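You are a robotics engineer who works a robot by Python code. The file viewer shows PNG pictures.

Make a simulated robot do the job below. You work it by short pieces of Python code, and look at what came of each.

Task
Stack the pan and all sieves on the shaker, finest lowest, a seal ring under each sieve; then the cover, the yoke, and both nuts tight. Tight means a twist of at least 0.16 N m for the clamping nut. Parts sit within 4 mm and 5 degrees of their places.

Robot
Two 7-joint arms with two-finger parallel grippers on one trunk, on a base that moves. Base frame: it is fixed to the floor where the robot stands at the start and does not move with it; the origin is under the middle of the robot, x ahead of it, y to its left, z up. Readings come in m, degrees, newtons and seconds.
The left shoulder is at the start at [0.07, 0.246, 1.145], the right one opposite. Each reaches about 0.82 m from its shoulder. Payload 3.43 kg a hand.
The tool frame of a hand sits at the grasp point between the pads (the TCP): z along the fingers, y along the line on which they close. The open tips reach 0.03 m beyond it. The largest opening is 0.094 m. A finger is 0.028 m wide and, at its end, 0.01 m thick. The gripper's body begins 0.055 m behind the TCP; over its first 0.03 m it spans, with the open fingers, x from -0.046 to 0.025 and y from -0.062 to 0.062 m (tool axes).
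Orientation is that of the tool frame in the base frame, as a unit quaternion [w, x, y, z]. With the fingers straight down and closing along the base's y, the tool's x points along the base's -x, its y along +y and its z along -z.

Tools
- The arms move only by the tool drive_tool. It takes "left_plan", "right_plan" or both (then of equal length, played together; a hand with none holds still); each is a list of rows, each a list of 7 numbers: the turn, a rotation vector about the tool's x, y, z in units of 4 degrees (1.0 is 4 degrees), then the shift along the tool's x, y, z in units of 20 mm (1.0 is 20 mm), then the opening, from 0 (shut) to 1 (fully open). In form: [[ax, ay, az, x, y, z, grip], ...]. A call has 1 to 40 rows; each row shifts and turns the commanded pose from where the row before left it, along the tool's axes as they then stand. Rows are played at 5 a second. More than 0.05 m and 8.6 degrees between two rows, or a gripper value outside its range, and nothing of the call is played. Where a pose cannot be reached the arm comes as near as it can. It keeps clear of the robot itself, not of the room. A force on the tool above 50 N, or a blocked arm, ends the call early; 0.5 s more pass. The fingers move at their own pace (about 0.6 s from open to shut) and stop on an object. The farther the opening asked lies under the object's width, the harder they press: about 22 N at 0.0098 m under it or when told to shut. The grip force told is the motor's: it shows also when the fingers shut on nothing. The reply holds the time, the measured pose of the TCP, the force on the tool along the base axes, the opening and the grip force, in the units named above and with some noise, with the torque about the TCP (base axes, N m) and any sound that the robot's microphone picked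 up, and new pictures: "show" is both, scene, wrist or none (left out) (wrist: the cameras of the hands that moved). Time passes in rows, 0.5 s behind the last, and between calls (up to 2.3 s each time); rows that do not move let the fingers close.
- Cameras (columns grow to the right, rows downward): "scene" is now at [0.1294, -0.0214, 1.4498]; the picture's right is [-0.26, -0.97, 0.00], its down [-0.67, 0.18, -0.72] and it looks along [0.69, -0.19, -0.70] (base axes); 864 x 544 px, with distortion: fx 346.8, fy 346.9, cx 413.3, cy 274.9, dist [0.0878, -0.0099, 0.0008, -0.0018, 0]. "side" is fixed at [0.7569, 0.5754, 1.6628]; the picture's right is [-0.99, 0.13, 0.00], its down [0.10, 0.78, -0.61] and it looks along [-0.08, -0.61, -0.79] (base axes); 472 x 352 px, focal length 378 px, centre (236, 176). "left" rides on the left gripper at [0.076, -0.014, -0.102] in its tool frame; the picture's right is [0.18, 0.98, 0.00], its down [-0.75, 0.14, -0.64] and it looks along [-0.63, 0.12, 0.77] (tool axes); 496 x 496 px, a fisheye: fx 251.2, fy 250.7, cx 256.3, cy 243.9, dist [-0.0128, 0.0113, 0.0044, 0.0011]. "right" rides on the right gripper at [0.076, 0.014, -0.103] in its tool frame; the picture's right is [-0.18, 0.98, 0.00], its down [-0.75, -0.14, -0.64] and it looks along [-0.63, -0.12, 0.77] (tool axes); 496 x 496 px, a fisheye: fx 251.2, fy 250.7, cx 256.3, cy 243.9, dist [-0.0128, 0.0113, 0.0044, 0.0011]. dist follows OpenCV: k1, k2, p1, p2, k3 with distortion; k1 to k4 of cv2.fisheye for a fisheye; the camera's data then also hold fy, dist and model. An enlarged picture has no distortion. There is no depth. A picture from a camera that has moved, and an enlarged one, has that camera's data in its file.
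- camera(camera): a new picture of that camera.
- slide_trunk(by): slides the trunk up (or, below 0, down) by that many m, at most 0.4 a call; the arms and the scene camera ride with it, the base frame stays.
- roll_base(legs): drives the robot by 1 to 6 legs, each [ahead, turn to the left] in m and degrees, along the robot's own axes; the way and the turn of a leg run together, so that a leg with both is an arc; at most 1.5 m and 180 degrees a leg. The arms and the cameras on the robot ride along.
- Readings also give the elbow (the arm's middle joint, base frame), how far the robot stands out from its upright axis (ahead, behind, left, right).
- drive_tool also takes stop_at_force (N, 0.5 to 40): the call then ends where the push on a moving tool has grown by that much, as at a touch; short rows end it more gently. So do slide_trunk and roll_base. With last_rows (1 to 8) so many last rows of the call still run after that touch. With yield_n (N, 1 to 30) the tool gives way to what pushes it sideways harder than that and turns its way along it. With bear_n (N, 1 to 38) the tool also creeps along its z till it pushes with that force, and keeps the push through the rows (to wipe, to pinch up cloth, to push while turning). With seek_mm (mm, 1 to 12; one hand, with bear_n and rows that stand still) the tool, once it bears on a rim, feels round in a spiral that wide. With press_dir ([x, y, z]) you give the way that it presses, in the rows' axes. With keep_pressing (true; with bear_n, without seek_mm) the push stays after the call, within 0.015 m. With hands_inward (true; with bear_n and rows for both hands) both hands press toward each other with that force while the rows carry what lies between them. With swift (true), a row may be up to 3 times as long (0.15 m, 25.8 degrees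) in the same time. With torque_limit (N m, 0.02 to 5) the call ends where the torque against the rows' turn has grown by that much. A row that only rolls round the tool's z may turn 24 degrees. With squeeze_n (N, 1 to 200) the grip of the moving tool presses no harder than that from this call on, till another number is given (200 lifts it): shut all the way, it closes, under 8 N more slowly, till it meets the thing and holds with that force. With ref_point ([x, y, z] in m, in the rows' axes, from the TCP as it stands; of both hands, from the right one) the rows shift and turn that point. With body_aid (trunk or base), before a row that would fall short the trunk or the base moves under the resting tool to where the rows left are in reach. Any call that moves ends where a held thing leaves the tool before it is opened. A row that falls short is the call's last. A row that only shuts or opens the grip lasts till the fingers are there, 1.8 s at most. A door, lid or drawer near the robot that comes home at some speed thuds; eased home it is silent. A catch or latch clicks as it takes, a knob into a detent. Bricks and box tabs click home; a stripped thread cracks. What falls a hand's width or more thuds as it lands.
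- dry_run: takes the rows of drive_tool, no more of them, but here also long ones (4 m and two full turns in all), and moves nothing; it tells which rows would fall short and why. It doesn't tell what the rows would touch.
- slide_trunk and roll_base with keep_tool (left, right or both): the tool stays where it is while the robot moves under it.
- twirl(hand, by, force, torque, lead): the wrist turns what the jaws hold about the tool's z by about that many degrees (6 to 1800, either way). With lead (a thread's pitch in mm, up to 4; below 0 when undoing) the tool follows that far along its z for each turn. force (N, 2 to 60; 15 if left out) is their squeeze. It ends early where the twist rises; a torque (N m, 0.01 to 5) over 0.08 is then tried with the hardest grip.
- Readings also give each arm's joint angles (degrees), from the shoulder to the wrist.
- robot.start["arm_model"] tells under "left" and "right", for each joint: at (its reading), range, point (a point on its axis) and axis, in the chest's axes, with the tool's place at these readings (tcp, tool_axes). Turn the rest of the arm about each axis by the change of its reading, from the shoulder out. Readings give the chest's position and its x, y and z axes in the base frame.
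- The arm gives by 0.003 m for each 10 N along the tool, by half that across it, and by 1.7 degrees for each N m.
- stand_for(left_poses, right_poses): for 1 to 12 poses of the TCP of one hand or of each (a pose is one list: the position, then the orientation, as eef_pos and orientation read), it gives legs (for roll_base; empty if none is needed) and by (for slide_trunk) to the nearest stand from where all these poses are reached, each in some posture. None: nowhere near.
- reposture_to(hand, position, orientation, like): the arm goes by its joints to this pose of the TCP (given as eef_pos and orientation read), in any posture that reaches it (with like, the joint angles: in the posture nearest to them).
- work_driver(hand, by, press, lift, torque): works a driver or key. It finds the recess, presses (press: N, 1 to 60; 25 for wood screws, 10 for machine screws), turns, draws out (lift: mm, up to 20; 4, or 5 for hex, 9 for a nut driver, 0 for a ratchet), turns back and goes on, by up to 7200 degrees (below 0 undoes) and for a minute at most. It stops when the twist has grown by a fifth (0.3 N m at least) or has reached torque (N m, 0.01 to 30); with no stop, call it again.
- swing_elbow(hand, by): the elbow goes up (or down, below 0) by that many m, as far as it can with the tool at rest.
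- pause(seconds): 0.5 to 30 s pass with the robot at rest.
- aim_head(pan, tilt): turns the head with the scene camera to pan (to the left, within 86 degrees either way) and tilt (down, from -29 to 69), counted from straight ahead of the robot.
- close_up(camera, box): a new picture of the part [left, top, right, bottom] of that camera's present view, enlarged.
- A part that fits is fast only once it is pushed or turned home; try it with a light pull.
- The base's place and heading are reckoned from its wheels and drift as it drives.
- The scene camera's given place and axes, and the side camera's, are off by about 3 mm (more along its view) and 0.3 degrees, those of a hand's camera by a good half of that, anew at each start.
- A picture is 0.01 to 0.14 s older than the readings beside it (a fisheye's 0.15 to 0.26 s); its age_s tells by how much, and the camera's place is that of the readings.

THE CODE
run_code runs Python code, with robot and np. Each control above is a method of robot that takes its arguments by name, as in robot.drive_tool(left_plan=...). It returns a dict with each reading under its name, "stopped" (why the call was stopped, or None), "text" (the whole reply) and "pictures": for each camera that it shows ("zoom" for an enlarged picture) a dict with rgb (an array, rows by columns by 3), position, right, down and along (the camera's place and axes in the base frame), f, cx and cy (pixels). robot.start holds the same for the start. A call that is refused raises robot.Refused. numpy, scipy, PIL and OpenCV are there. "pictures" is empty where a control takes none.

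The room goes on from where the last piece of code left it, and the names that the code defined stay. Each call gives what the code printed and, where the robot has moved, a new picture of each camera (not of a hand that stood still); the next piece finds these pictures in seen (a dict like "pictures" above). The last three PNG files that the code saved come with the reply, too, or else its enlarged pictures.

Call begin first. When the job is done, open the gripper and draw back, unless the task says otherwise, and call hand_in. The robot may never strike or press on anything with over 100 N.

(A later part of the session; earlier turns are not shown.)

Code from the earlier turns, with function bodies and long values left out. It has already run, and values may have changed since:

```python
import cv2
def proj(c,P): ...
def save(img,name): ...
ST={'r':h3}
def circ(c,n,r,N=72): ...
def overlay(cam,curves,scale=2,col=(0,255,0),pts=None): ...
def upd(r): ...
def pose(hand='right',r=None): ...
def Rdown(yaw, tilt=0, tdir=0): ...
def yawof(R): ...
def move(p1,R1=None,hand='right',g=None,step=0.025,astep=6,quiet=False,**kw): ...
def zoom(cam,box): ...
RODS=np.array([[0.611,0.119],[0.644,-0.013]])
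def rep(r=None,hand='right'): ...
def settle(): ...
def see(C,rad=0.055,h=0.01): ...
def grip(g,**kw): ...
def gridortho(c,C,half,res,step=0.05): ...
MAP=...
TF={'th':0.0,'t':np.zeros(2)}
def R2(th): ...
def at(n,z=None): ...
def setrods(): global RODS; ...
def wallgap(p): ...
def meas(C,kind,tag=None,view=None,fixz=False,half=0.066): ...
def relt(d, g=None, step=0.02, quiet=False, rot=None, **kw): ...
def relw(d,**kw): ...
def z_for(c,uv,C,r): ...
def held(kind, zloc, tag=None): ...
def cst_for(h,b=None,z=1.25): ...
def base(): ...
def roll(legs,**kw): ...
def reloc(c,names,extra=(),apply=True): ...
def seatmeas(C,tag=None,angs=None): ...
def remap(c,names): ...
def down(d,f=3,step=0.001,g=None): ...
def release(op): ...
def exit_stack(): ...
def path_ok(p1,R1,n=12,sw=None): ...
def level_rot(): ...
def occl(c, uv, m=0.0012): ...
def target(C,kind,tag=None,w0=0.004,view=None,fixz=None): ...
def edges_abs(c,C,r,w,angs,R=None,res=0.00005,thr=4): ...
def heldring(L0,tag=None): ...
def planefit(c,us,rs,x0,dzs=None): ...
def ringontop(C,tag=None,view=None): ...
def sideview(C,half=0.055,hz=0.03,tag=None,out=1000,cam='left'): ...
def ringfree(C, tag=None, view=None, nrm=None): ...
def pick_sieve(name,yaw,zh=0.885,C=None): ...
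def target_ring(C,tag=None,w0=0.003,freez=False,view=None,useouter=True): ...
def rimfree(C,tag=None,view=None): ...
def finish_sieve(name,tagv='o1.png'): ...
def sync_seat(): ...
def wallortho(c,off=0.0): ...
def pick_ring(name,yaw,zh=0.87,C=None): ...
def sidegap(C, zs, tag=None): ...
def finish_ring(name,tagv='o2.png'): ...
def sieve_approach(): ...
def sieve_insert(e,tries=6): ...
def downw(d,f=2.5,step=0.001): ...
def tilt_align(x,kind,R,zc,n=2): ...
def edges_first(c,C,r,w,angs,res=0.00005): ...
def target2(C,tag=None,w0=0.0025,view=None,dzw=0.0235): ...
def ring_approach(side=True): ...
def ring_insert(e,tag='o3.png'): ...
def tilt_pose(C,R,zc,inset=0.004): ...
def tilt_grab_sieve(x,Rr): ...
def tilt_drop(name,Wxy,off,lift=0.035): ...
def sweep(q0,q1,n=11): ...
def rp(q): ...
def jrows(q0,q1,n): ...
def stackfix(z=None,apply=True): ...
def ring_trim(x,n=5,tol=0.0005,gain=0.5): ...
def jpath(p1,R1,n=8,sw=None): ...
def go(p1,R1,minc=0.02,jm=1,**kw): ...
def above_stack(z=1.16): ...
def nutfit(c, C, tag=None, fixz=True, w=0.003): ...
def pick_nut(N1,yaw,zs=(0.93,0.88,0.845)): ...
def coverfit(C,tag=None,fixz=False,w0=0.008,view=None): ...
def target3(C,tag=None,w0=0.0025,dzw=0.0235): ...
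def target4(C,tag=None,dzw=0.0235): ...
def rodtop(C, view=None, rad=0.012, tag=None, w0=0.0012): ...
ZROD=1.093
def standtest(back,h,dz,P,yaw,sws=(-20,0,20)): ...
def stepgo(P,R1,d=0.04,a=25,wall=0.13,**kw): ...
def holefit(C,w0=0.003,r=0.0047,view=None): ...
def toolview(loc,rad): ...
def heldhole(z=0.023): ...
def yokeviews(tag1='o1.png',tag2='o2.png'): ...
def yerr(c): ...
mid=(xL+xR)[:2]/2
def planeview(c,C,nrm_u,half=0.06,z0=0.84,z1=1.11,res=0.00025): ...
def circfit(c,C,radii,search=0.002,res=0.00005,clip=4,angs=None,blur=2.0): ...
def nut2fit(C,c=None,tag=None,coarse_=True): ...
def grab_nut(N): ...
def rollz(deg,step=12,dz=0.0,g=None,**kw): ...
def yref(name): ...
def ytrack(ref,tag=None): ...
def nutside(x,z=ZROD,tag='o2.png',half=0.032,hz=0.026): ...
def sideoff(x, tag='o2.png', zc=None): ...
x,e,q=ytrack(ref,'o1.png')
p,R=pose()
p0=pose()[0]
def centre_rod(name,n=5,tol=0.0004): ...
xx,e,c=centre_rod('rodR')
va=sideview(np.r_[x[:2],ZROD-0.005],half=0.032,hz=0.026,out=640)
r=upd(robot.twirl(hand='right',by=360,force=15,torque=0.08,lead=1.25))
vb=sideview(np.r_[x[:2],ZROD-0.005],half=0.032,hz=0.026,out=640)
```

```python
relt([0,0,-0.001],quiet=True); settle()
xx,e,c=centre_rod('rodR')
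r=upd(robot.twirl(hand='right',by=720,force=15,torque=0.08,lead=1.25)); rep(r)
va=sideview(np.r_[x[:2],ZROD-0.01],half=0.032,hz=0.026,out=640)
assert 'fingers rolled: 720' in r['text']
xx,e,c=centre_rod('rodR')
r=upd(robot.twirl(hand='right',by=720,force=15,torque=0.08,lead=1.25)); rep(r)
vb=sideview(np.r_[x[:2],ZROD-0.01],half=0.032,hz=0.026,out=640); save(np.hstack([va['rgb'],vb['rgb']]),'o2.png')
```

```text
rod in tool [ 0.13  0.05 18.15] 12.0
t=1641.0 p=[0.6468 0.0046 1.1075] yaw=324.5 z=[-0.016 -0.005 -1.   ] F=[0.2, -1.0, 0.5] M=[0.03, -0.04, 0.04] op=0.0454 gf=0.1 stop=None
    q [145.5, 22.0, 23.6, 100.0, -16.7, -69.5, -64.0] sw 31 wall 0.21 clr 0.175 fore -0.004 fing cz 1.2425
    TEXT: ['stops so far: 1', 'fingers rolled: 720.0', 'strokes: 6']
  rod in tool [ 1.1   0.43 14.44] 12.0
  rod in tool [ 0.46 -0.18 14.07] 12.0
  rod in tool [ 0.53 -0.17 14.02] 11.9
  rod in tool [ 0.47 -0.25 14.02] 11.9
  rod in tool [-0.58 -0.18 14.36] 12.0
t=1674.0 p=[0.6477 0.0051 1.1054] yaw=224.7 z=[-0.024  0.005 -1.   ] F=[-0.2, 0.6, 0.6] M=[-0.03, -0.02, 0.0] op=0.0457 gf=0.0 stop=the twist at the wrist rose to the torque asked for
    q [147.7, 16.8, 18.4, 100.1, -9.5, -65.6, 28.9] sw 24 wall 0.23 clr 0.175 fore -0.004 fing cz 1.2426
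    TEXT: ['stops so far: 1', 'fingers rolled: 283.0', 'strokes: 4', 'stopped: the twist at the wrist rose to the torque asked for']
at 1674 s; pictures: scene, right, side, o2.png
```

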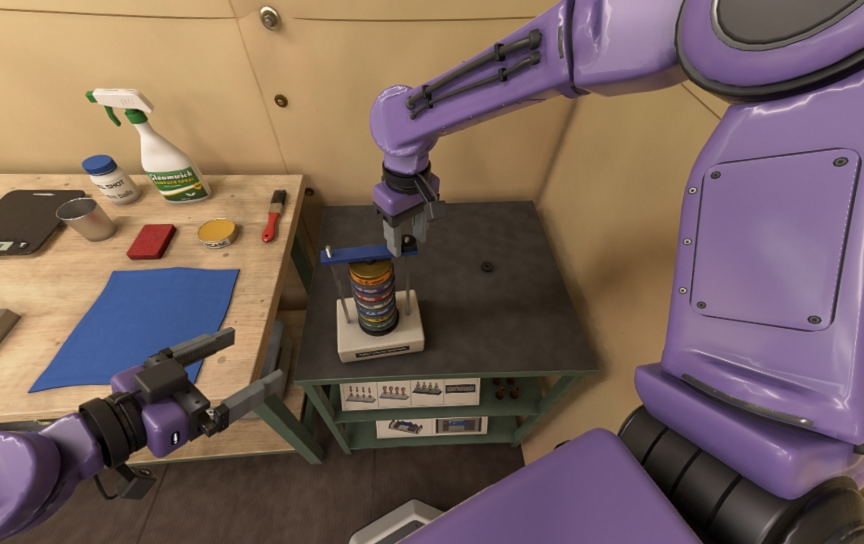

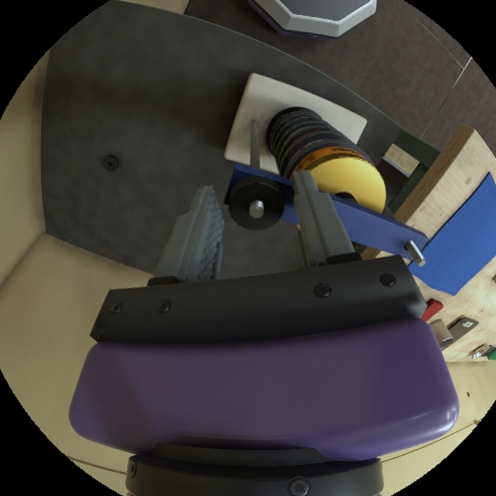

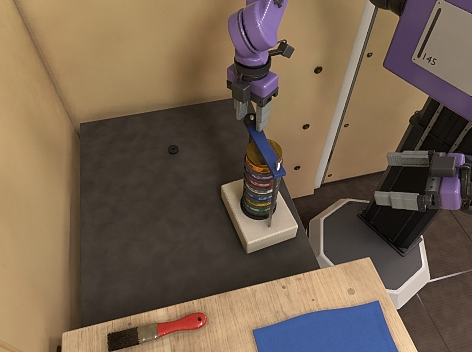

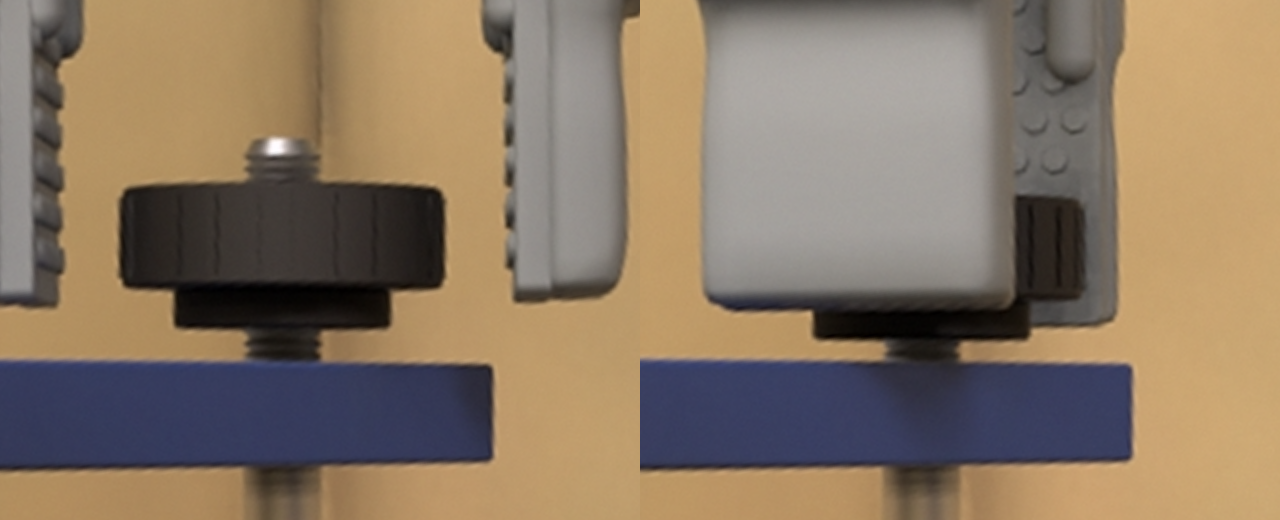

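```python
def nutgap(name,tag=None,zc=None,out=640):
    v=sideview(at(name,ZROD-0.014),half=0.032,hz=0.026,out=out)
    if tag: save(v,tag)
    return v
def relevel(name,yaw,zt):
    p,R=pose(); r=move(np.r_[at(name),zt],Rdown(yaw),astep=8,quiet=True); assert not r['stopped']; settle(); rep()
    return centre_rod(name)
xx,e,c=relevel('rodR',320,1.1068)
r=upd(robot.twirl(hand='right',by=540,force=15,torque=0.08,lead=1.25)); rep(r)
nutgap('rodR','o2.png',out=900);
```

```text
t=1678.0 p=[0.6473 0.0028 1.1075] yaw=320.0 z=[-0.004 -0.005 -1.   ] F=[1.0, -0.5, 0.1] M=[-0.03, -0.01, 0.0] op=0.0396 gf=0.0 stop=None
    q [137.2, 35.1, 38.4, 100.8, -31.4, -80.5, -44.4] sw 49 wall 0.16 clr 0.169 fore -0.004 fing cz 1.2417
    TEXT: ['stops so far: 1']
  rod in tool [-0.7  -1.07 14.31] 12.0
  rod in tool [ 0.5  -0.05 14.3 ] 12.0
  rod in tool [ 0.57 -0.06 14.39] 12.0
  rod in tool [ 0.57 -0.06 14.39] 12.0
  rod in tool [-1.52 -1.42 15.08] 11.9
t=1693.1 p=[0.6501 0.0042 1.1058] yaw=316.8 z=[-0.001 -0.002 -1.   ] F=[0.8, 0.5, -0.1] M=[-0.01, 0.02, 0.0] op=0.0482 gf=0.0 stop=the twist at the wrist rose to the torque asked for
    q [138.0, 33.8, 36.9, 100.4, -30.3, -79.2, -42.9] sw 47 wall 0.16 clr 0.169 fore -0.004 fing cz 1.2417
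    TEXT: ['stops so far: 1', 'fingers rolled: 0.0', 'strokes: 2', 'stopped: the twist at the wrist rose to the torque asked for']
at 1693 s; pictures: scene, right, side, o2.png
```

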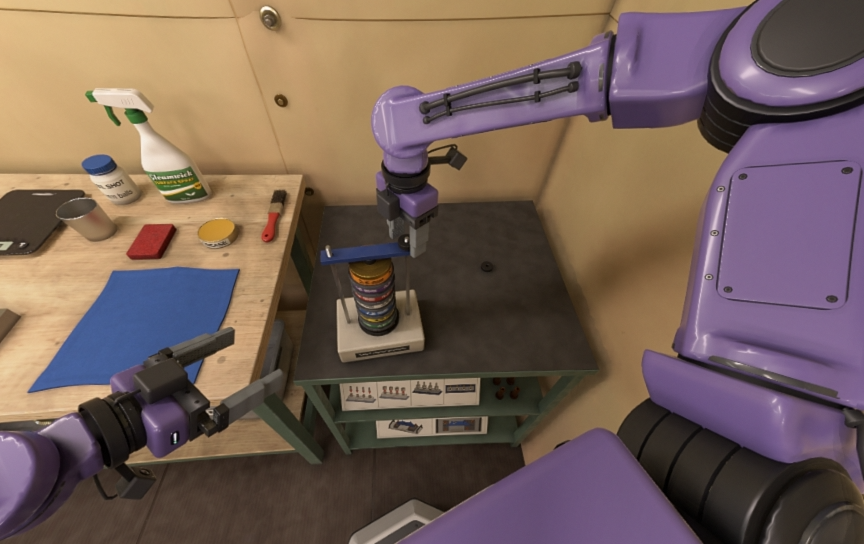

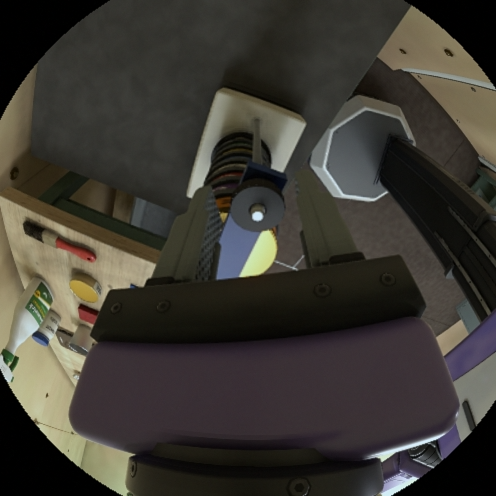

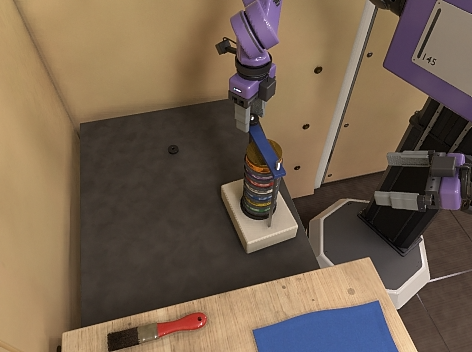

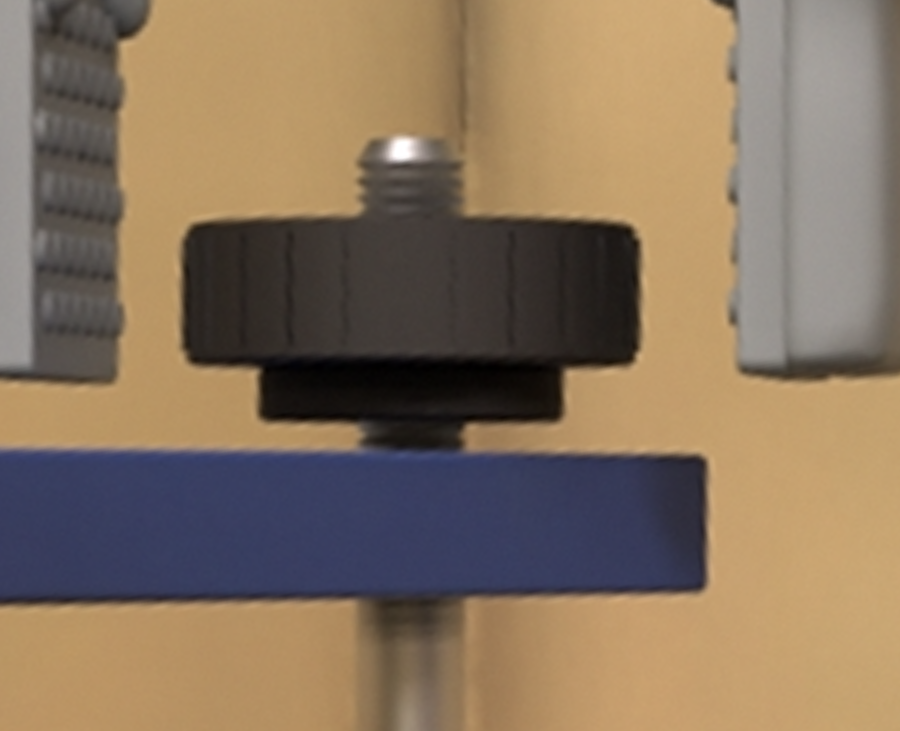

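```python
r=upd(robot.swing_elbow(hand='right',by=0.07)); rep(r)
def centre_rod(name,n=6,tol=0.0006):
    for k in range(n):
        xx,c,s=rodtop(at(name,ZROD),rad=0.016); p,R=c['tool']; e=R.T@(xx-p); print('  rod in tool',(e*1000).round(2),round(float(s),1)); assert s>7 and np.hypot(*e[:2])<0.0045
        if np.hypot(*e[:2])<tol or k==n-1: break
        relt([e[0]*0.6,e[1]*0.6,0],quiet=True); settle()
    return xx,e,c
xx,e,c=relevel('rodR',310,1.1068)
def FM(n=5):
    F=[];M=[]
    for k in range(n):
        r=upd(robot.pause(seconds=0.5)); R=pose()[1]; F.append(R.T@np.array(r['right_contact_force'])); M.append(R.T@np.array(r['right_moment']))
    return np.mean(F,0),np.mean(M,0)
F0,M0=FM(8); print('open',F0.round(1),M0.round(3))
grip(0.0,squeeze_n=20); settle(); F,M=FM(); print('shut',F.round(1),M.round(3),ST['r']['right_opening'],yawof(pose()[1])%360)
for k in range(8):
    rollz(2.5,step=2.5); F,M=FM(4); print(k,'yaw %.1f'%(yawof(pose()[1])%360),F.round(1),M.round(3),ST['r']['right_opening'])
    if abs(M[2]-M0[2])>0.13: break
nutgap('rodR','o2.png',out=900);
```

```text
t=1694.6 p=[0.6503 0.004  1.1057] yaw=316.8 z=[-0.001 -0.002 -1.   ] F=[-0.1, 0.5, -0.4] M=[0.01, 0.03, -0.01] op=0.0482 gf=0.1 stop=None
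    q [150.4, 7.8, 11.6, 100.4, 0.9, -61.7, -72.6] sw 12 wall 0.26 clr 0.178 fore -0.004 fing cz 1.242
    TEXT: ['stops so far: 1']
t=1696.4 p=[0.6461 0.0059 1.1096] yaw=309.8 z=[ 0. -0. -1.] F=[-1.1, -0.1, -0.2] M=[0.05, 0.0, -0.01] op=0.0402 gf=0.0 stop=None
    q [151.1, 6.2, 10.6, 100.8, 3.1, -61.3, -67.2] sw 11 wall 0.27 clr 0.179 fore -0.004 fing cz 1.242
    TEXT: ['stops so far: 1']
  rod in tool [ 0.18 -0.29 16.39] 11.9
open [ 0.  -0.2 -0. ] [-0.004 -0.005 -0.014]
shut [ 0.4 -0.6 -0.4] [0.006 0.008 0.004] 0.0302 309.8416420056339
0 yaw 307.8 [-0.4 -2.5 -0.3] [ 0.017  0.007 -0.045] 0.0297
1 yaw 304.9 [-1.3 -2.5 -0. ] [-0.067 -0.001  0.052] 0.0291
2 yaw 302.5 [-0.9 -3.1 -0.7] [ 0.021 -0.014 -0.05 ] 0.029
3 yaw 299.8 [ 0.2  0.1 -0.5] [-0.008  0.01  -0.052] 0.0289
4 yaw 297.6 [-2.3 -0.4 -0.2] [-0.022 -0.034 -0.092] 0.0289
5 yaw 295.3 [-1.4 -2.5  0.3] [-0.038 -0.001 -0.155] 0.0289
at 1720 s; pictures: scene, right, side, o2.png
```

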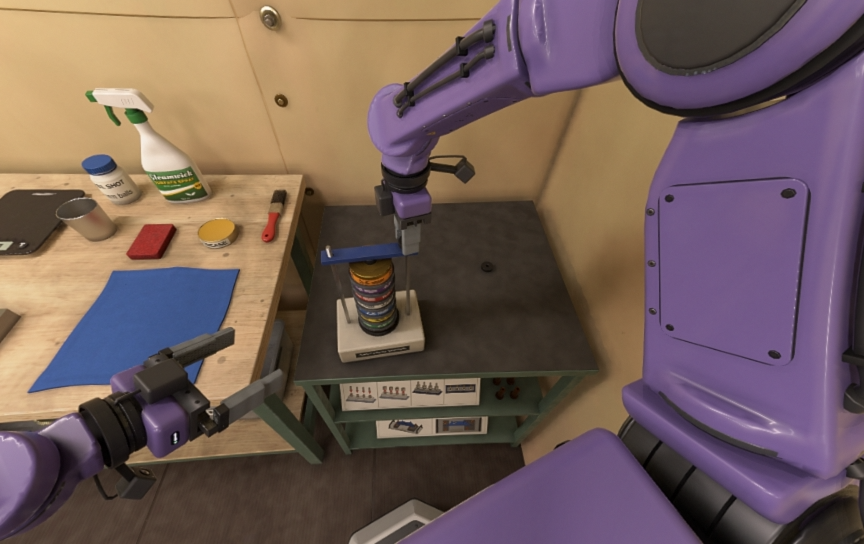

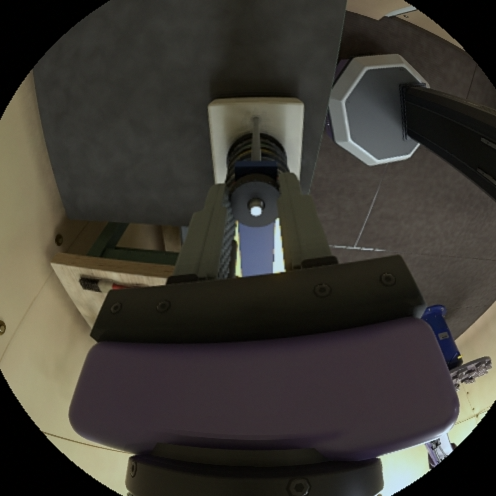

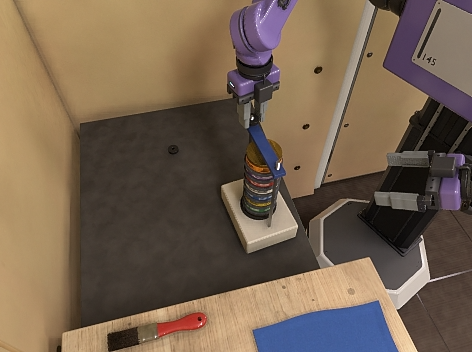

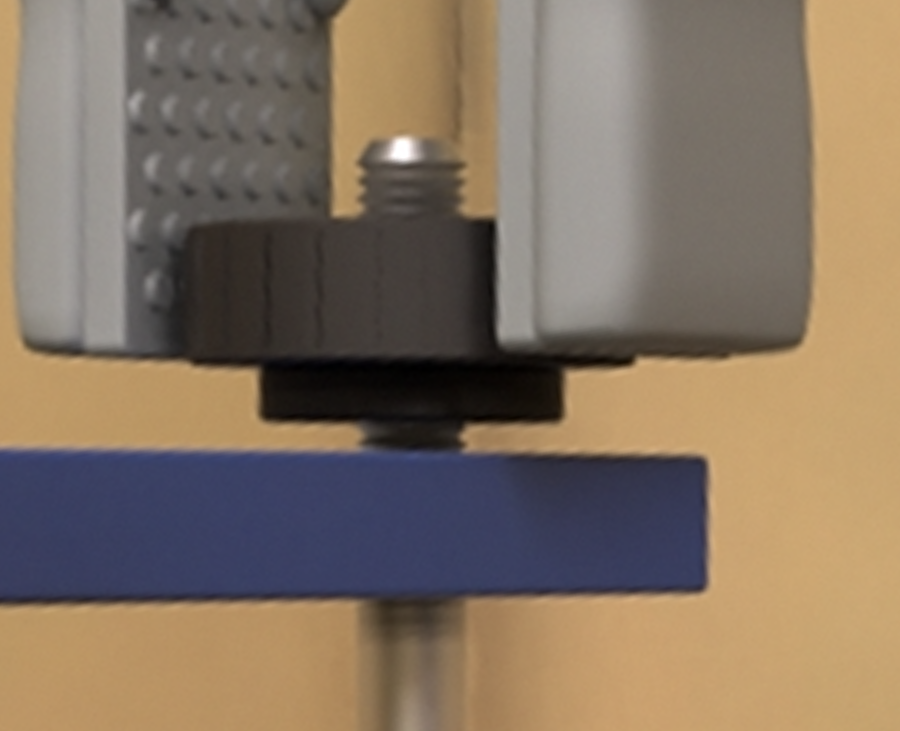

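```python
release(0.042)
v=sideview(np.r_[mid,0.975],half=0.085,hz=0.135,out=620,tag='o1.png')
cpos=v['position']; print(cpos,RODS)
def strip(z,tag=None):
    # view in a vertical plane through the stack's axis, facing the camera
    full=robot.camera(camera='left')['pictures']['left']; d=np.r_[mid-full['position'][:2],0]; d/=np.linalg.norm(d); rt=np.cross(d,[0,0,1.])
    cor=np.array([np.r_[mid,z]+rt*sx*0.075+np.array([0,0,sy*0.03]) for sx in (-1,1) for sy in (-1,1)]); uv=proj(full,cor); lo=uv.min(0)-1; hi=uv.max(0)+1
    c=zoom('left',[lo[0],lo[1],hi[0],hi[1]]); s=np.arange(-0.075,0.075,0.000125); zz=np.arange(z+0.022,z-0.022,-0.000125); S,Zz=np.meshgrid(s,zz)
    P=np.c_[mid[0]+S.ravel()*rt[0],mid[1]+S.ravel()*rt[1],Zz.ravel()]; m=proj(c,P).astype(np.float32)
    im=cv2.remap(np.ascontiguousarray(c['rgb']).astype(np.uint8),m[:,0].reshape(S.shape),m[:,1].reshape(S.shape),cv2.INTER_CUBIC)
    ex=[]
    for rr in (at('rodL'),at('rodR')):
        w=np.r_[rr-c['position'][:2],0]; ex.append(((c['position'][:2]-mid)@rt[:2]+(w@rt)/(w@d)*((mid-c['position'][:2])@d[:2])+0.075)/0.000125)
    return im,ex,rt
a,ex,rt=strip(1.05); b,ex2,_=strip(0.99); print(ex,ex2,rt)
save(np.vstack([a,b]),'o2.png')
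```

```text
t=1721.8 p=[0.6472 0.0039 1.1072] yaw=295.3 z=[-0.004  0.    -1.   ] F=[-0.3, 0.0, 1.1] M=[0.0, 0.01, 0.04] op=0.042 gf=0.2 stop=None
    q [151.6, 3.2, 8.3, 100.8, 7.9, -60.6, -56.3] sw 7 wall 0.28 clr 0.179 fore -0.004 fing cz 1.2416
    TEXT: ['stops so far: 1']
[0.2756 0.2514 1.0699] [[0.6118 0.1348]
 [0.6476 0.0043]]
[np.float64(158.2249424827048), np.float64(966.1486112327062)] [np.float64(158.2249424827048), np.float64(966.1486112327062)] [-0.4544 -0.8908  0.    ]
at 1722 s; pictures: scene, right, side, o1.png, o2.png
```

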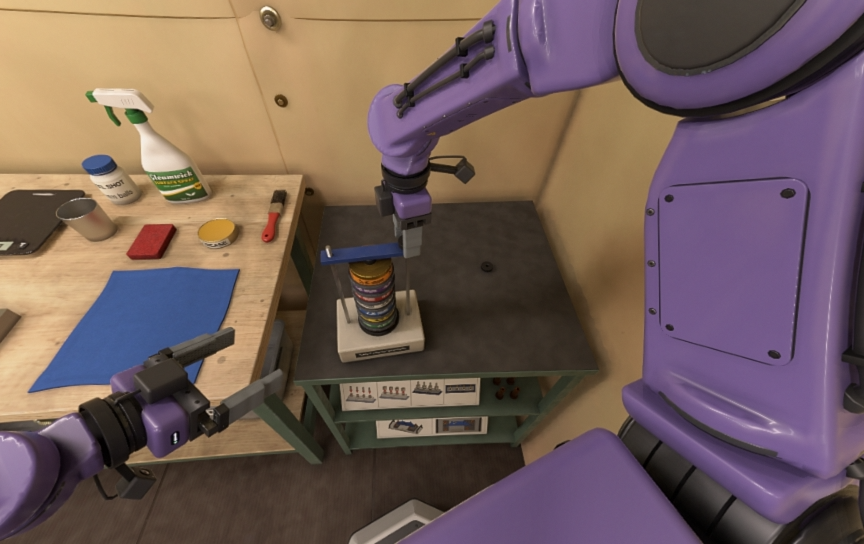

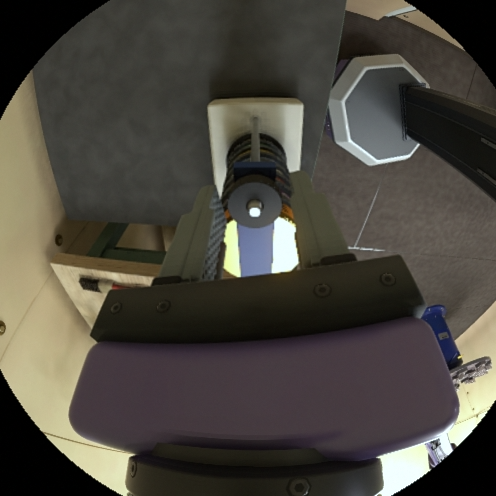

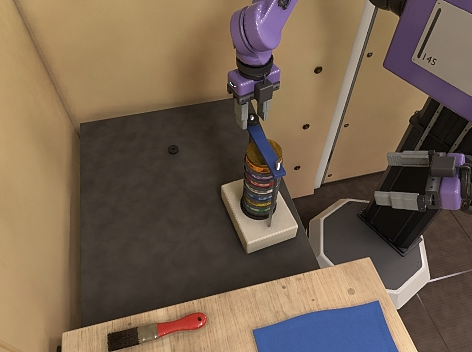

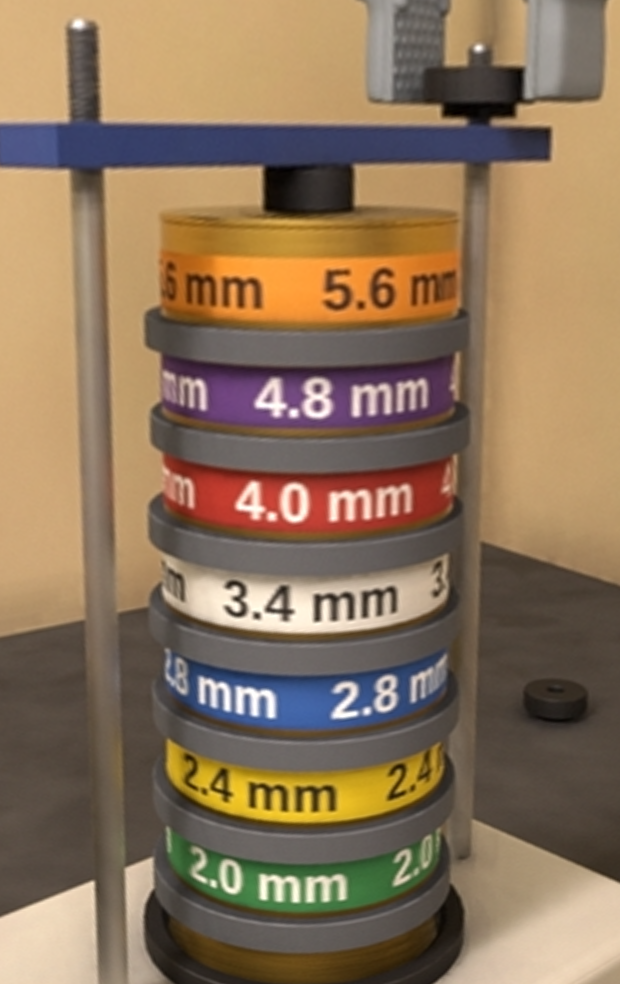

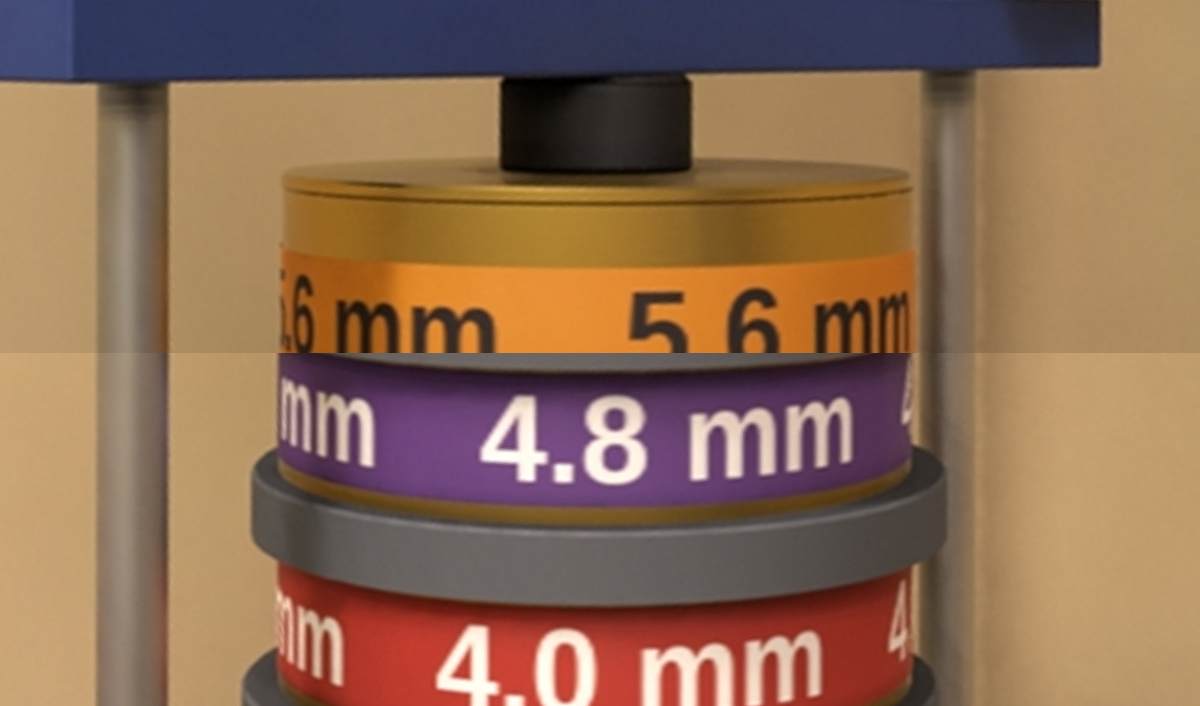

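```python
xx,e,c=relevel('rodR',325,1.1075)
F0,M0=FM(8); print('open',F0.round(1),M0.round(3))
grip(0.0,squeeze_n=24); settle(); F,M=FM(); print('shut',F.round(1),M.round(3),ST['r']['right_opening'],ST['r']['right_gripper_force'],yawof(pose()[1])%360)
ims=[nutgap('rodR')['rgb']]
for k in range(14):
    r=rollz(1.5,step=1.5); F,M=FM(4); print(k,'yaw %.1f'%(yawof(pose()[1])%360),F.round(1),M.round(3),ST['r']['right_opening'],[l for l in r['text'].split('\n') if 'sound' in l or 'heard' in l])
    if -M[2]>0.245: break
F,M=FM(8); print('held',F.round(1),M.round(3))
ims.append(nutgap('rodR')['rgb']); save(np.hstack(ims),'o2.png')
```

```text
t=1724.0 p=[0.6468 0.0036 1.1082] yaw=324.6 z=[ 0.002 -0.001 -1.   ] F=[0.2, -0.8, -0.2] M=[0.01, -0.02, 0.0] op=0.042 gf=0.1 stop=None
    q [150.5, 10.0, 13.4, 100.9, -2.3, -62.3, -77.4] sw 15 wall 0.25 clr 0.18 fore -0.004 fing cz 1.2416
    TEXT: ['stops so far: 1']
  rod in tool [ 0.69 -0.35 15.97] 11.9
  rod in tool [ 0.79 -0.36 16.01] 12.0
  rod in tool [-0.02 -0.01 15.83] 11.9
open [ 0.3  0.1 -0.2] [-0.013  0.006  0.004]
shut [ 0.2 -0.8 -0.6] [ 0.003  0.015 -0.002] 0.0307 22.0 324.61536505792935
0 yaw 323.7 [ 0.2 -2.9 -0.4] [-0.007  0.011 -0.178] 0.0307 []
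1 yaw 322.1 [ 0.3 -2.4 -0.6] [-0.005 -0.011 -0.2  ] 0.0307 []
2 yaw 320.5 [ 1.8 -1.4 -0.6] [ 0.004  0.016 -0.205] 0.0307 []
3 yaw 319.4 [ 1.9 -2.3 -1. ] [-0.049  0.02  -0.213] 0.0307 []
4 yaw 317.8 [ 0.1  0.3 -0.1] [-0.018 -0.009 -0.245] 0.0307 []
held [ 0.3  0.5 -0.2] [-0.023 -0.002 -0.233]
at 1751 s; pictures: scene, right, side, o2.png
```

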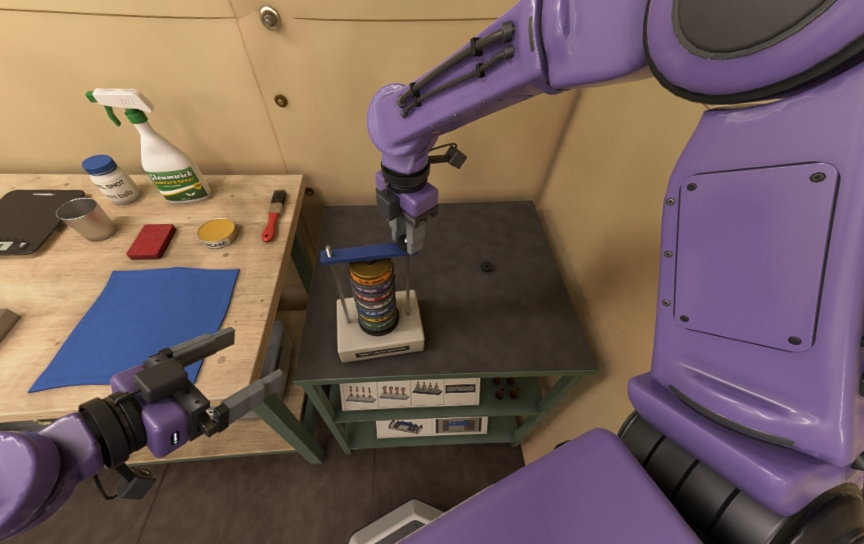

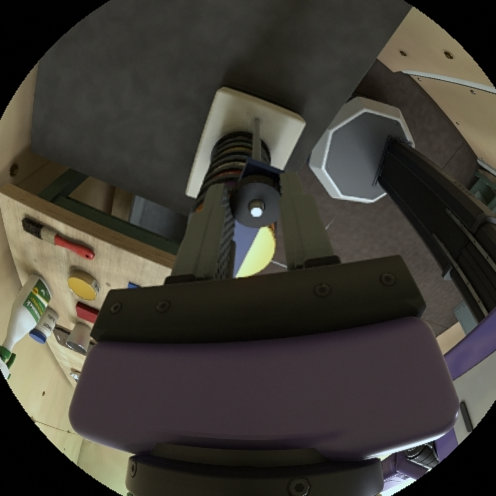

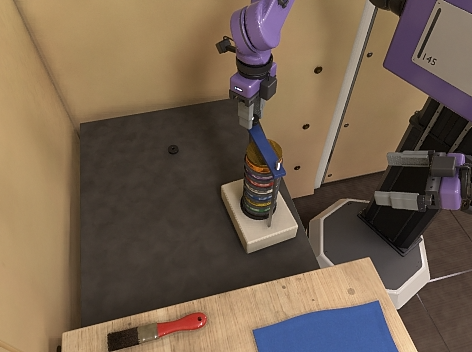

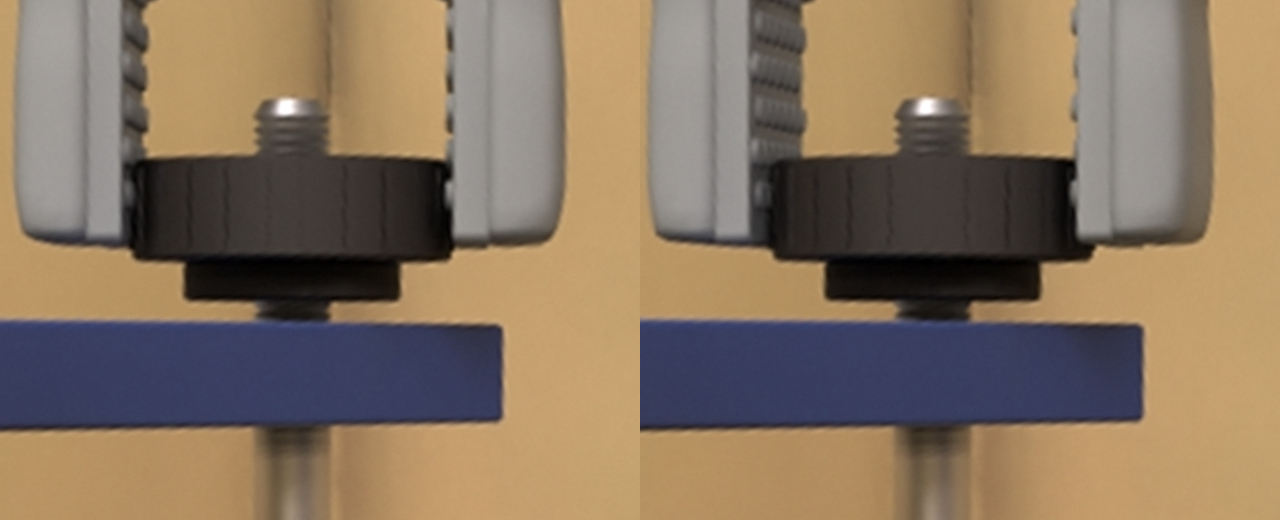

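```python
release(0.046)
r=relt([0,0,-0.06],step=0.01,stop_at_force=4); assert not r['stopped']
stepgo(np.r_[0.74,-0.06,1.16],Rdown(270),d=0.06,a=25)
stepgo(np.r_[0.80,-0.17,1.03],Rdown(205),d=0.07,a=30)
roll([[0.04,0]])
stepgo(np.r_[at('nut2'),0.90],Rdown(200),d=0.07,g=0.5); settle()
c=see(at('nut2',0.792),0.035,0.012); N2=nutfit(c,at('nut2',0.792)); print(N2,at('nut2'))
go(np.r_[N2[:2],0.845],Rdown(200),stop_at_force=4); settle()
N2,loc,c=nut2fit(N2,tag='o1.png')
```

```text
t=1752.5 p=[0.6486 0.0045 1.1095] yaw=317.1 z=[ 0.001 -0.003 -1.   ] F=[-0.5, 0.5, 0.9] M=[0.05, 0.0, -0.01] op=0.0457 gf=0.1 stop=None
    q [150.7, 8.3, 12.1, 100.6, 0.1, -62.0, -71.9] sw 13 wall 0.26 clr 0.18 fore -0.004 fing cz 1.2419
    TEXT: ['stops so far: 1']
t=1755.6 p=[0.6487 0.0058 1.1692] yaw=317.1 z=[ 0.001 -0.003 -1.   ] F=[0.6, -0.4, -0.3] M=[-0.01, 0.0, 0.02] op=0.0457 gf=0.1 stop=None
    q [156.0, 9.1, 13.2, 97.3, 4.6, -72.7, -69.1] sw 15 wall 0.25 clr 0.232 fore 0.039 fing cz 1.2419
    TEXT: ['stops so far: 1']
  joint margin [ 15.  33. 134.  48. 159.  90. 106.] min|q6| 73.0
  path (0.038, 0.229, 0.201)
   sw 9 wall 0.26 [153.7, 7.3, 4.3, 92.6, 10.5, -72.8, -56.8]
  joint margin [ 17.  31. 143.  53. 153.  88. 118.] min|q6| 73.0
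  path (0.046, 0.229, 0.21)
   sw 6 wall 0.25 [149.4, 7.5, -3.6, 85.6, 15.7, -74.2, -42.3]
  joint margin [ 21.  32. 141.  58. 149.  90. 133.] min|q6| 68.0
  path (0.066, 0.215, 0.205)
   sw 1 wall 0.26 [144.6, 7.7, -10.0, 85.9, 18.4, -68.1, -30.5]
  joint margin [ 26.  31. 135.  59. 146.  97. 144.] min|q6| 63.0
  path (0.086, 0.203, 0.207)
   sw -5 wall 0.26 [138.9, 8.9, -15.7, 84.2, 22.1, -63.5, -18.6]
  joint margin [ 32.  32. 129.  60. 141. 101. 155.] min|q6| 59.0
  path (0.127, 0.201, 0.209)
   sw -9 wall 0.26 [131.1, 10.4, -20.1, 80.9, 26.4, -58.7, -5.4]
t=1765.5 p=[ 0.8309 -0.1483  1.0265] yaw=205.0 z=[ 0.007 -0.005 -1.   ] F=[-0.9, -1.0, 0.1] M=[0.02, -0.04, -0.04] op=0.0457 gf=0.0 stop=None
    q [131.2, 10.4, -20.1, 81.0, 26.3, -58.6, -5.5] sw -9 wall 0.27 clr 0.203 fore 0.167 body cz 1.2409
    TEXT: ['stops so far: 1']
    base [0.1381, -0.0645, 31.7] [0.6, 0.272, 0.58, 0.489]
  joint margin [ 40.  34. 127.  64. 137. 106. 165.] min|q6| 54.0
  path (0.167, 0.178, 0.226)
   sw -9 wall 0.26 [121.6, 14.8, -19.0, 74.9, 26.0, -54.2, -7.0]
  joint margin [ 50.  39. 128.  65. 138. 111. 164.] min|q6| 51.0
  path (0.192, 0.168, 0.213)
   sw -9 wall 0.24 [111.1, 19.7, -16.9, 67.2, 26.3, -50.7, -8.7]
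[ 0.8559 -0.1893  0.792 ] [ 0.8587 -0.1908]
  joint margin [ 60.  42. 130.  58. 137. 114. 162.] min|q6| 48.0
  path (0.214, 0.147, 0.216)
t=1771.7 p=[ 0.8566 -0.1873  0.8453] yaw=199.9 z=[ 0.002 -0.002 -1.   ] F=[-0.7, -1.2, -0.2] M=[-0.03, -0.01, 0.01] op=0.0469 gf=0.0 stop=None
    q [101.3, 20.3, -13.5, 60.0, 26.7, -48.2, -8.8] sw -10 wall 0.25 clr 0.162 fore 0.213 body cz 1.2414
    TEXT: ['stops so far: 1']
  nut [ 0.856  -0.1879  0.792 ] [ 1.23 -1.15 53.5 ] 3.1
at 1772 s; pictures: scene, right, left, side, o1.png
```

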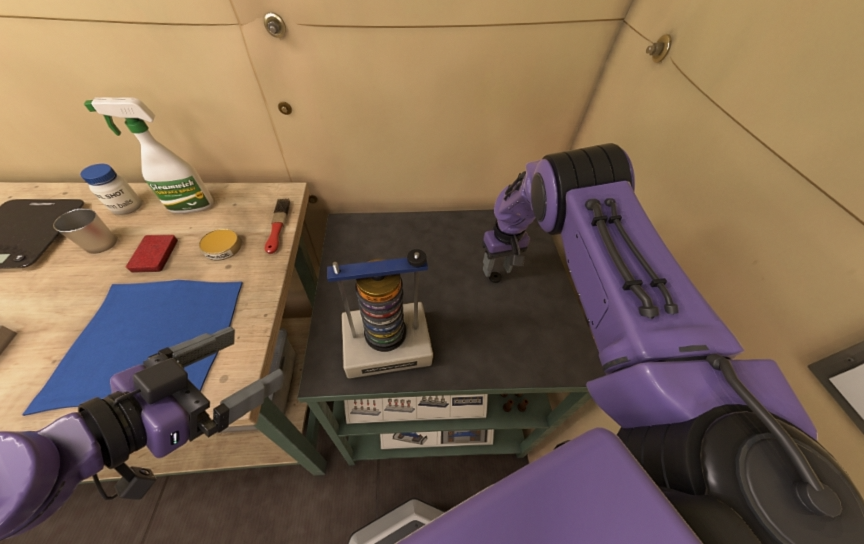

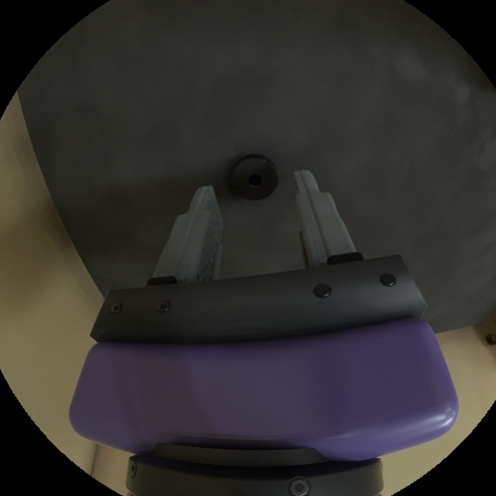

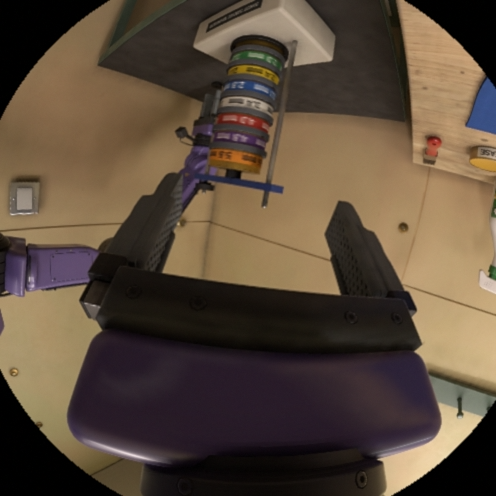

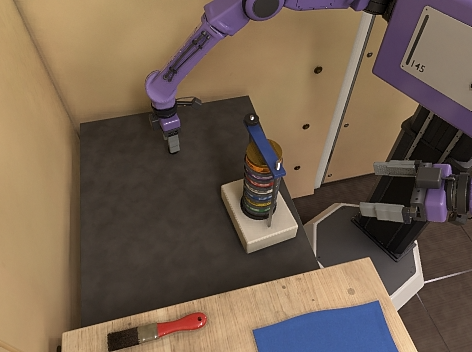

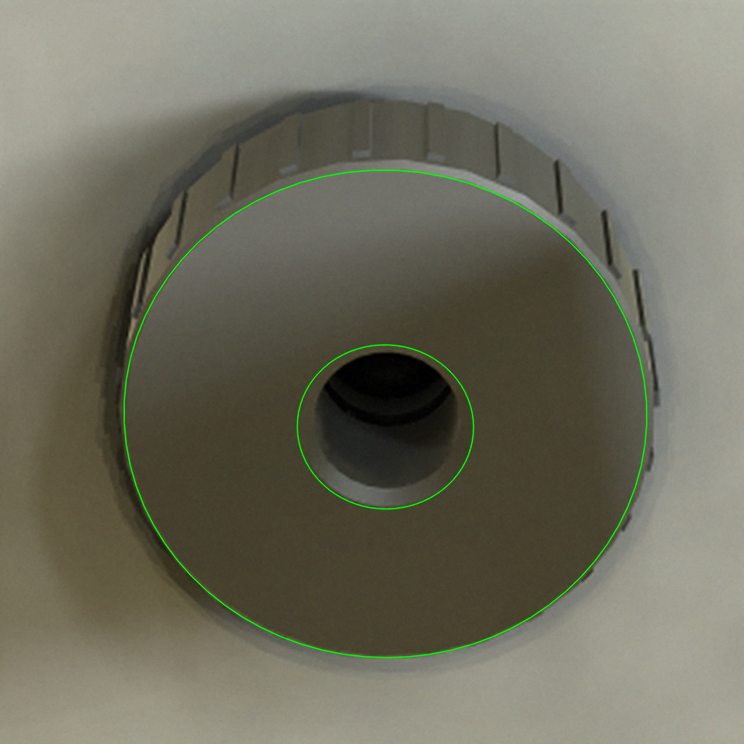

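```python
def grab_nut(N,zt=0.021):
    N,loc,c=nut2fit(N); relt([loc[0],loc[1],loc[2]-0.033],quiet=True,step=0.006); settle()
    N,loc,c=nut2fit(N); assert np.hypot(*loc[:2])<0.004
    r=relt([loc[0]*0.7,loc[1]*0.7,loc[2]-zt-0.0005],quiet=True,step=0.002,stop_at_force=3); assert not r['stopped']; settle()
    for k in range(7):
        N,loc,c=nut2fit(N)
        if (abs(loc[0])<0.0005 and abs(loc[1])<0.001 and abs(loc[2]-zt)<0.0009) or k==6: break
        relt([loc[0]*0.55,loc[1]*0.55,(loc[2]-zt)*0.55],quiet=True); settle()
    grip(0.0,squeeze_n=15); settle(); rep(); assert 0.027<ST['r']['right_opening']<0.035
    relt([0,0,-0.02],step=0.006,quiet=True); settle()
    p,R=pose(); x,loc,c=nut2fit(p+R@np.array([0,0,loc[2]]),tag='o1.png',coarse_=False)
    return loc
HN2=grab_nut(N2); assert np.hypot(*HN2[:2])<0.002
p,R=pose(); stepgo(np.r_[p[:2],0.95],R,d=0.07)
stepgo(np.r_[0.80,-0.02,1.12],Rdown(240),d=0.08,a=30)
stepgo(np.r_[0.73,0.10,1.178],Rdown(265),d=0.07,a=25)
stepgo(np.r_[at('rodL'),1.178],Rdown(250),d=0.06,a=25); settle(); rep()
xL,cL,s=rodtop(at('rodL',ZROD),rad=0.03); p,R=cL['tool']; print(xL,s,(xL-p)@R*1000); save(overlay(cL,[circ(xL,[0,0,1],0.0028)],scale=1.5),'o3.png')
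v=sideview(np.r_[xL[:2],1.125],half=0.045,hz=0.045,tag='o2.png',out=800); print(np.degrees(np.arctan2(v['along'][1],v['along'][0]))%360)
```

```text
nut [ 0.8559 -0.188   0.792 ] [ 1.27 -1.17 53.5 ] 3.2
  nut [ 0.856  -0.1882  0.792 ] [ 0.81 -0.35 32.57] 3.2
  nut [ 0.8565 -0.1889  0.792 ] [ 0.62  0.09 22.56] 3.1
  nut [ 0.8567 -0.1875  0.792 ] [ 0.19 -0.02 22.35] 3.3
  nut [ 0.8566 -0.1883  0.792 ] [-0.48 -0.12 20.66] 3.3
t=1781.0 p=[ 0.8558 -0.1893  0.8125] yaw=199.9 z=[ 0.002 -0.002 -1.   ] F=[0.0, -0.2, -0.1] M=[0.02, -0.05, -0.01] op=0.0293 gf=13.4 stop=None
    q [94.9, 21.1, -11.4, 54.6, 27.1, -47.6, -9.0] sw -12 wall 0.25 clr 0.153 fore 0.214 body cz 1.2414
    TEXT: ['stops so far: 1']
  nut [ 0.8554 -0.1888  0.8122] [-0.58 -0.18 20.63] 3.1
  joint margin [ 60.  42. 130.  59. 137. 114. 163.] min|q6| 47.0
  path (0.211, 0.142, 0.219)
   sw -9 wall 0.25 [109.7, 19.2, -16.7, 66.6, 27.1, -50.1, -8.9]
  joint margin [ 50.  41. 128.  66. 138. 110. 164.] min|q6| 50.0
  path (0.211, 0.163, 0.215)
   sw -9 wall 0.25 [119.4, 17.5, -19.4, 72.6, 26.2, -54.2, -6.8]
  joint margin [ 44.  34. 127.  66. 137. 107. 160.] min|q6| 54.0
  path (0.173, 0.177, 0.217)
   sw -6 wall 0.27 [126.7, 13.0, -17.7, 78.1, 23.7, -56.3, -10.1]
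  joint margin [ 38.  31. 130.  64. 140. 103. 159.] min|q6| 57.0
  path (0.138, 0.178, 0.231)
   sw -5 wall 0.28 [131.5, 9.5, -14.4, 79.4, 22.4, -60.9, -12.1]
  joint margin [ 34.  28. 133.  64. 140.  98. 157.] min|q6| 61.0
  path (0.111, 0.179, 0.245)
   sw -5 wall 0.30 [136.2, 5.3, -11.4, 79.9, 23.0, -65.8, -15.2]
  joint margin [ 31.  24. 136.  65. 138.  91. 154.] min|q6| 66.0
  path (0.088, 0.187, 0.263)
   sw -3 wall 0.31 [139.3, 3.1, -7.1, 77.3, 23.0, -73.1, -16.7]
  joint margin [ 29.  22. 140.  67. 140.  88. 153.] min|q6| 73.0
  path (0.068, 0.205, 0.274)
   sw -2 wall 0.32 [141.2, 0.2, -2.6, 77.0, 22.8, -76.0, -18.2]
  joint margin [ 28.  20. 145.  67. 139.  85. 152.] min|q6| 76.0
  path (0.068, 0.212, 0.287)
   sw -1 wall 0.33 [142.9, -2.3, 2.1, 76.3, 23.0, -78.4, -19.9]
  joint margin [ 27.  17. 141.  69. 139.  80. 150.] min|q6| 79.0
  path (0.073, 0.223, 0.302)
   sw 1 wall 0.34 [142.3, -4.9, 7.1, 71.3, 24.0, -84.1, -20.5]
  joint margin [ 23.  17. 136.  66. 141.  80. 153.] min|q6| 81.0
  path (0.052, 0.24, 0.317)
   sw -2 wall 0.35 [148.0, -8.3, 8.7, 79.6, 25.3, -79.8, -15.1]
  joint margin [ 18.  13. 134.  59. 139.  84. 158.] min|q6| 78.0
  path (0.048, 0.237, 0.325)
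   sw -3 wall 0.36 [152.4, -10.9, 12.1, 84.8, 26.2, -77.7, -7.5]
  joint margin [ 14.  11. 130.  54. 139.  87. 166.] min|q6| 76.0
  path (0.048, 0.237, 0.329)
   sw 0 wall 0.35 [155.4, -8.8, 19.0, 90.2, 20.6, -75.0, 3.6]
t=1800.3 p=[0.6134 0.133  1.1783] yaw=250.0 z=[ 0.004 -0.002 -1.   ] F=[-0.1, -0.3, 0.4] M=[0.0, 0.04, 0.0] op=0.0293 gf=12.7 stop=None
    q [155.4, -8.8, 19.0, 90.2, 20.6, -75.0, 3.6] sw 0 wall 0.35 clr 0.24 fore 0.048 fing cz 1.242
    TEXT: ['stops so far: 1']
[0.6109 0.1359 1.093 ] 11.956927 [-1.3712  3.301  84.6756]
335.5392967962568
at 1800 s; pictures: scene, right, side, o1.png, o3.png, o2.png
```

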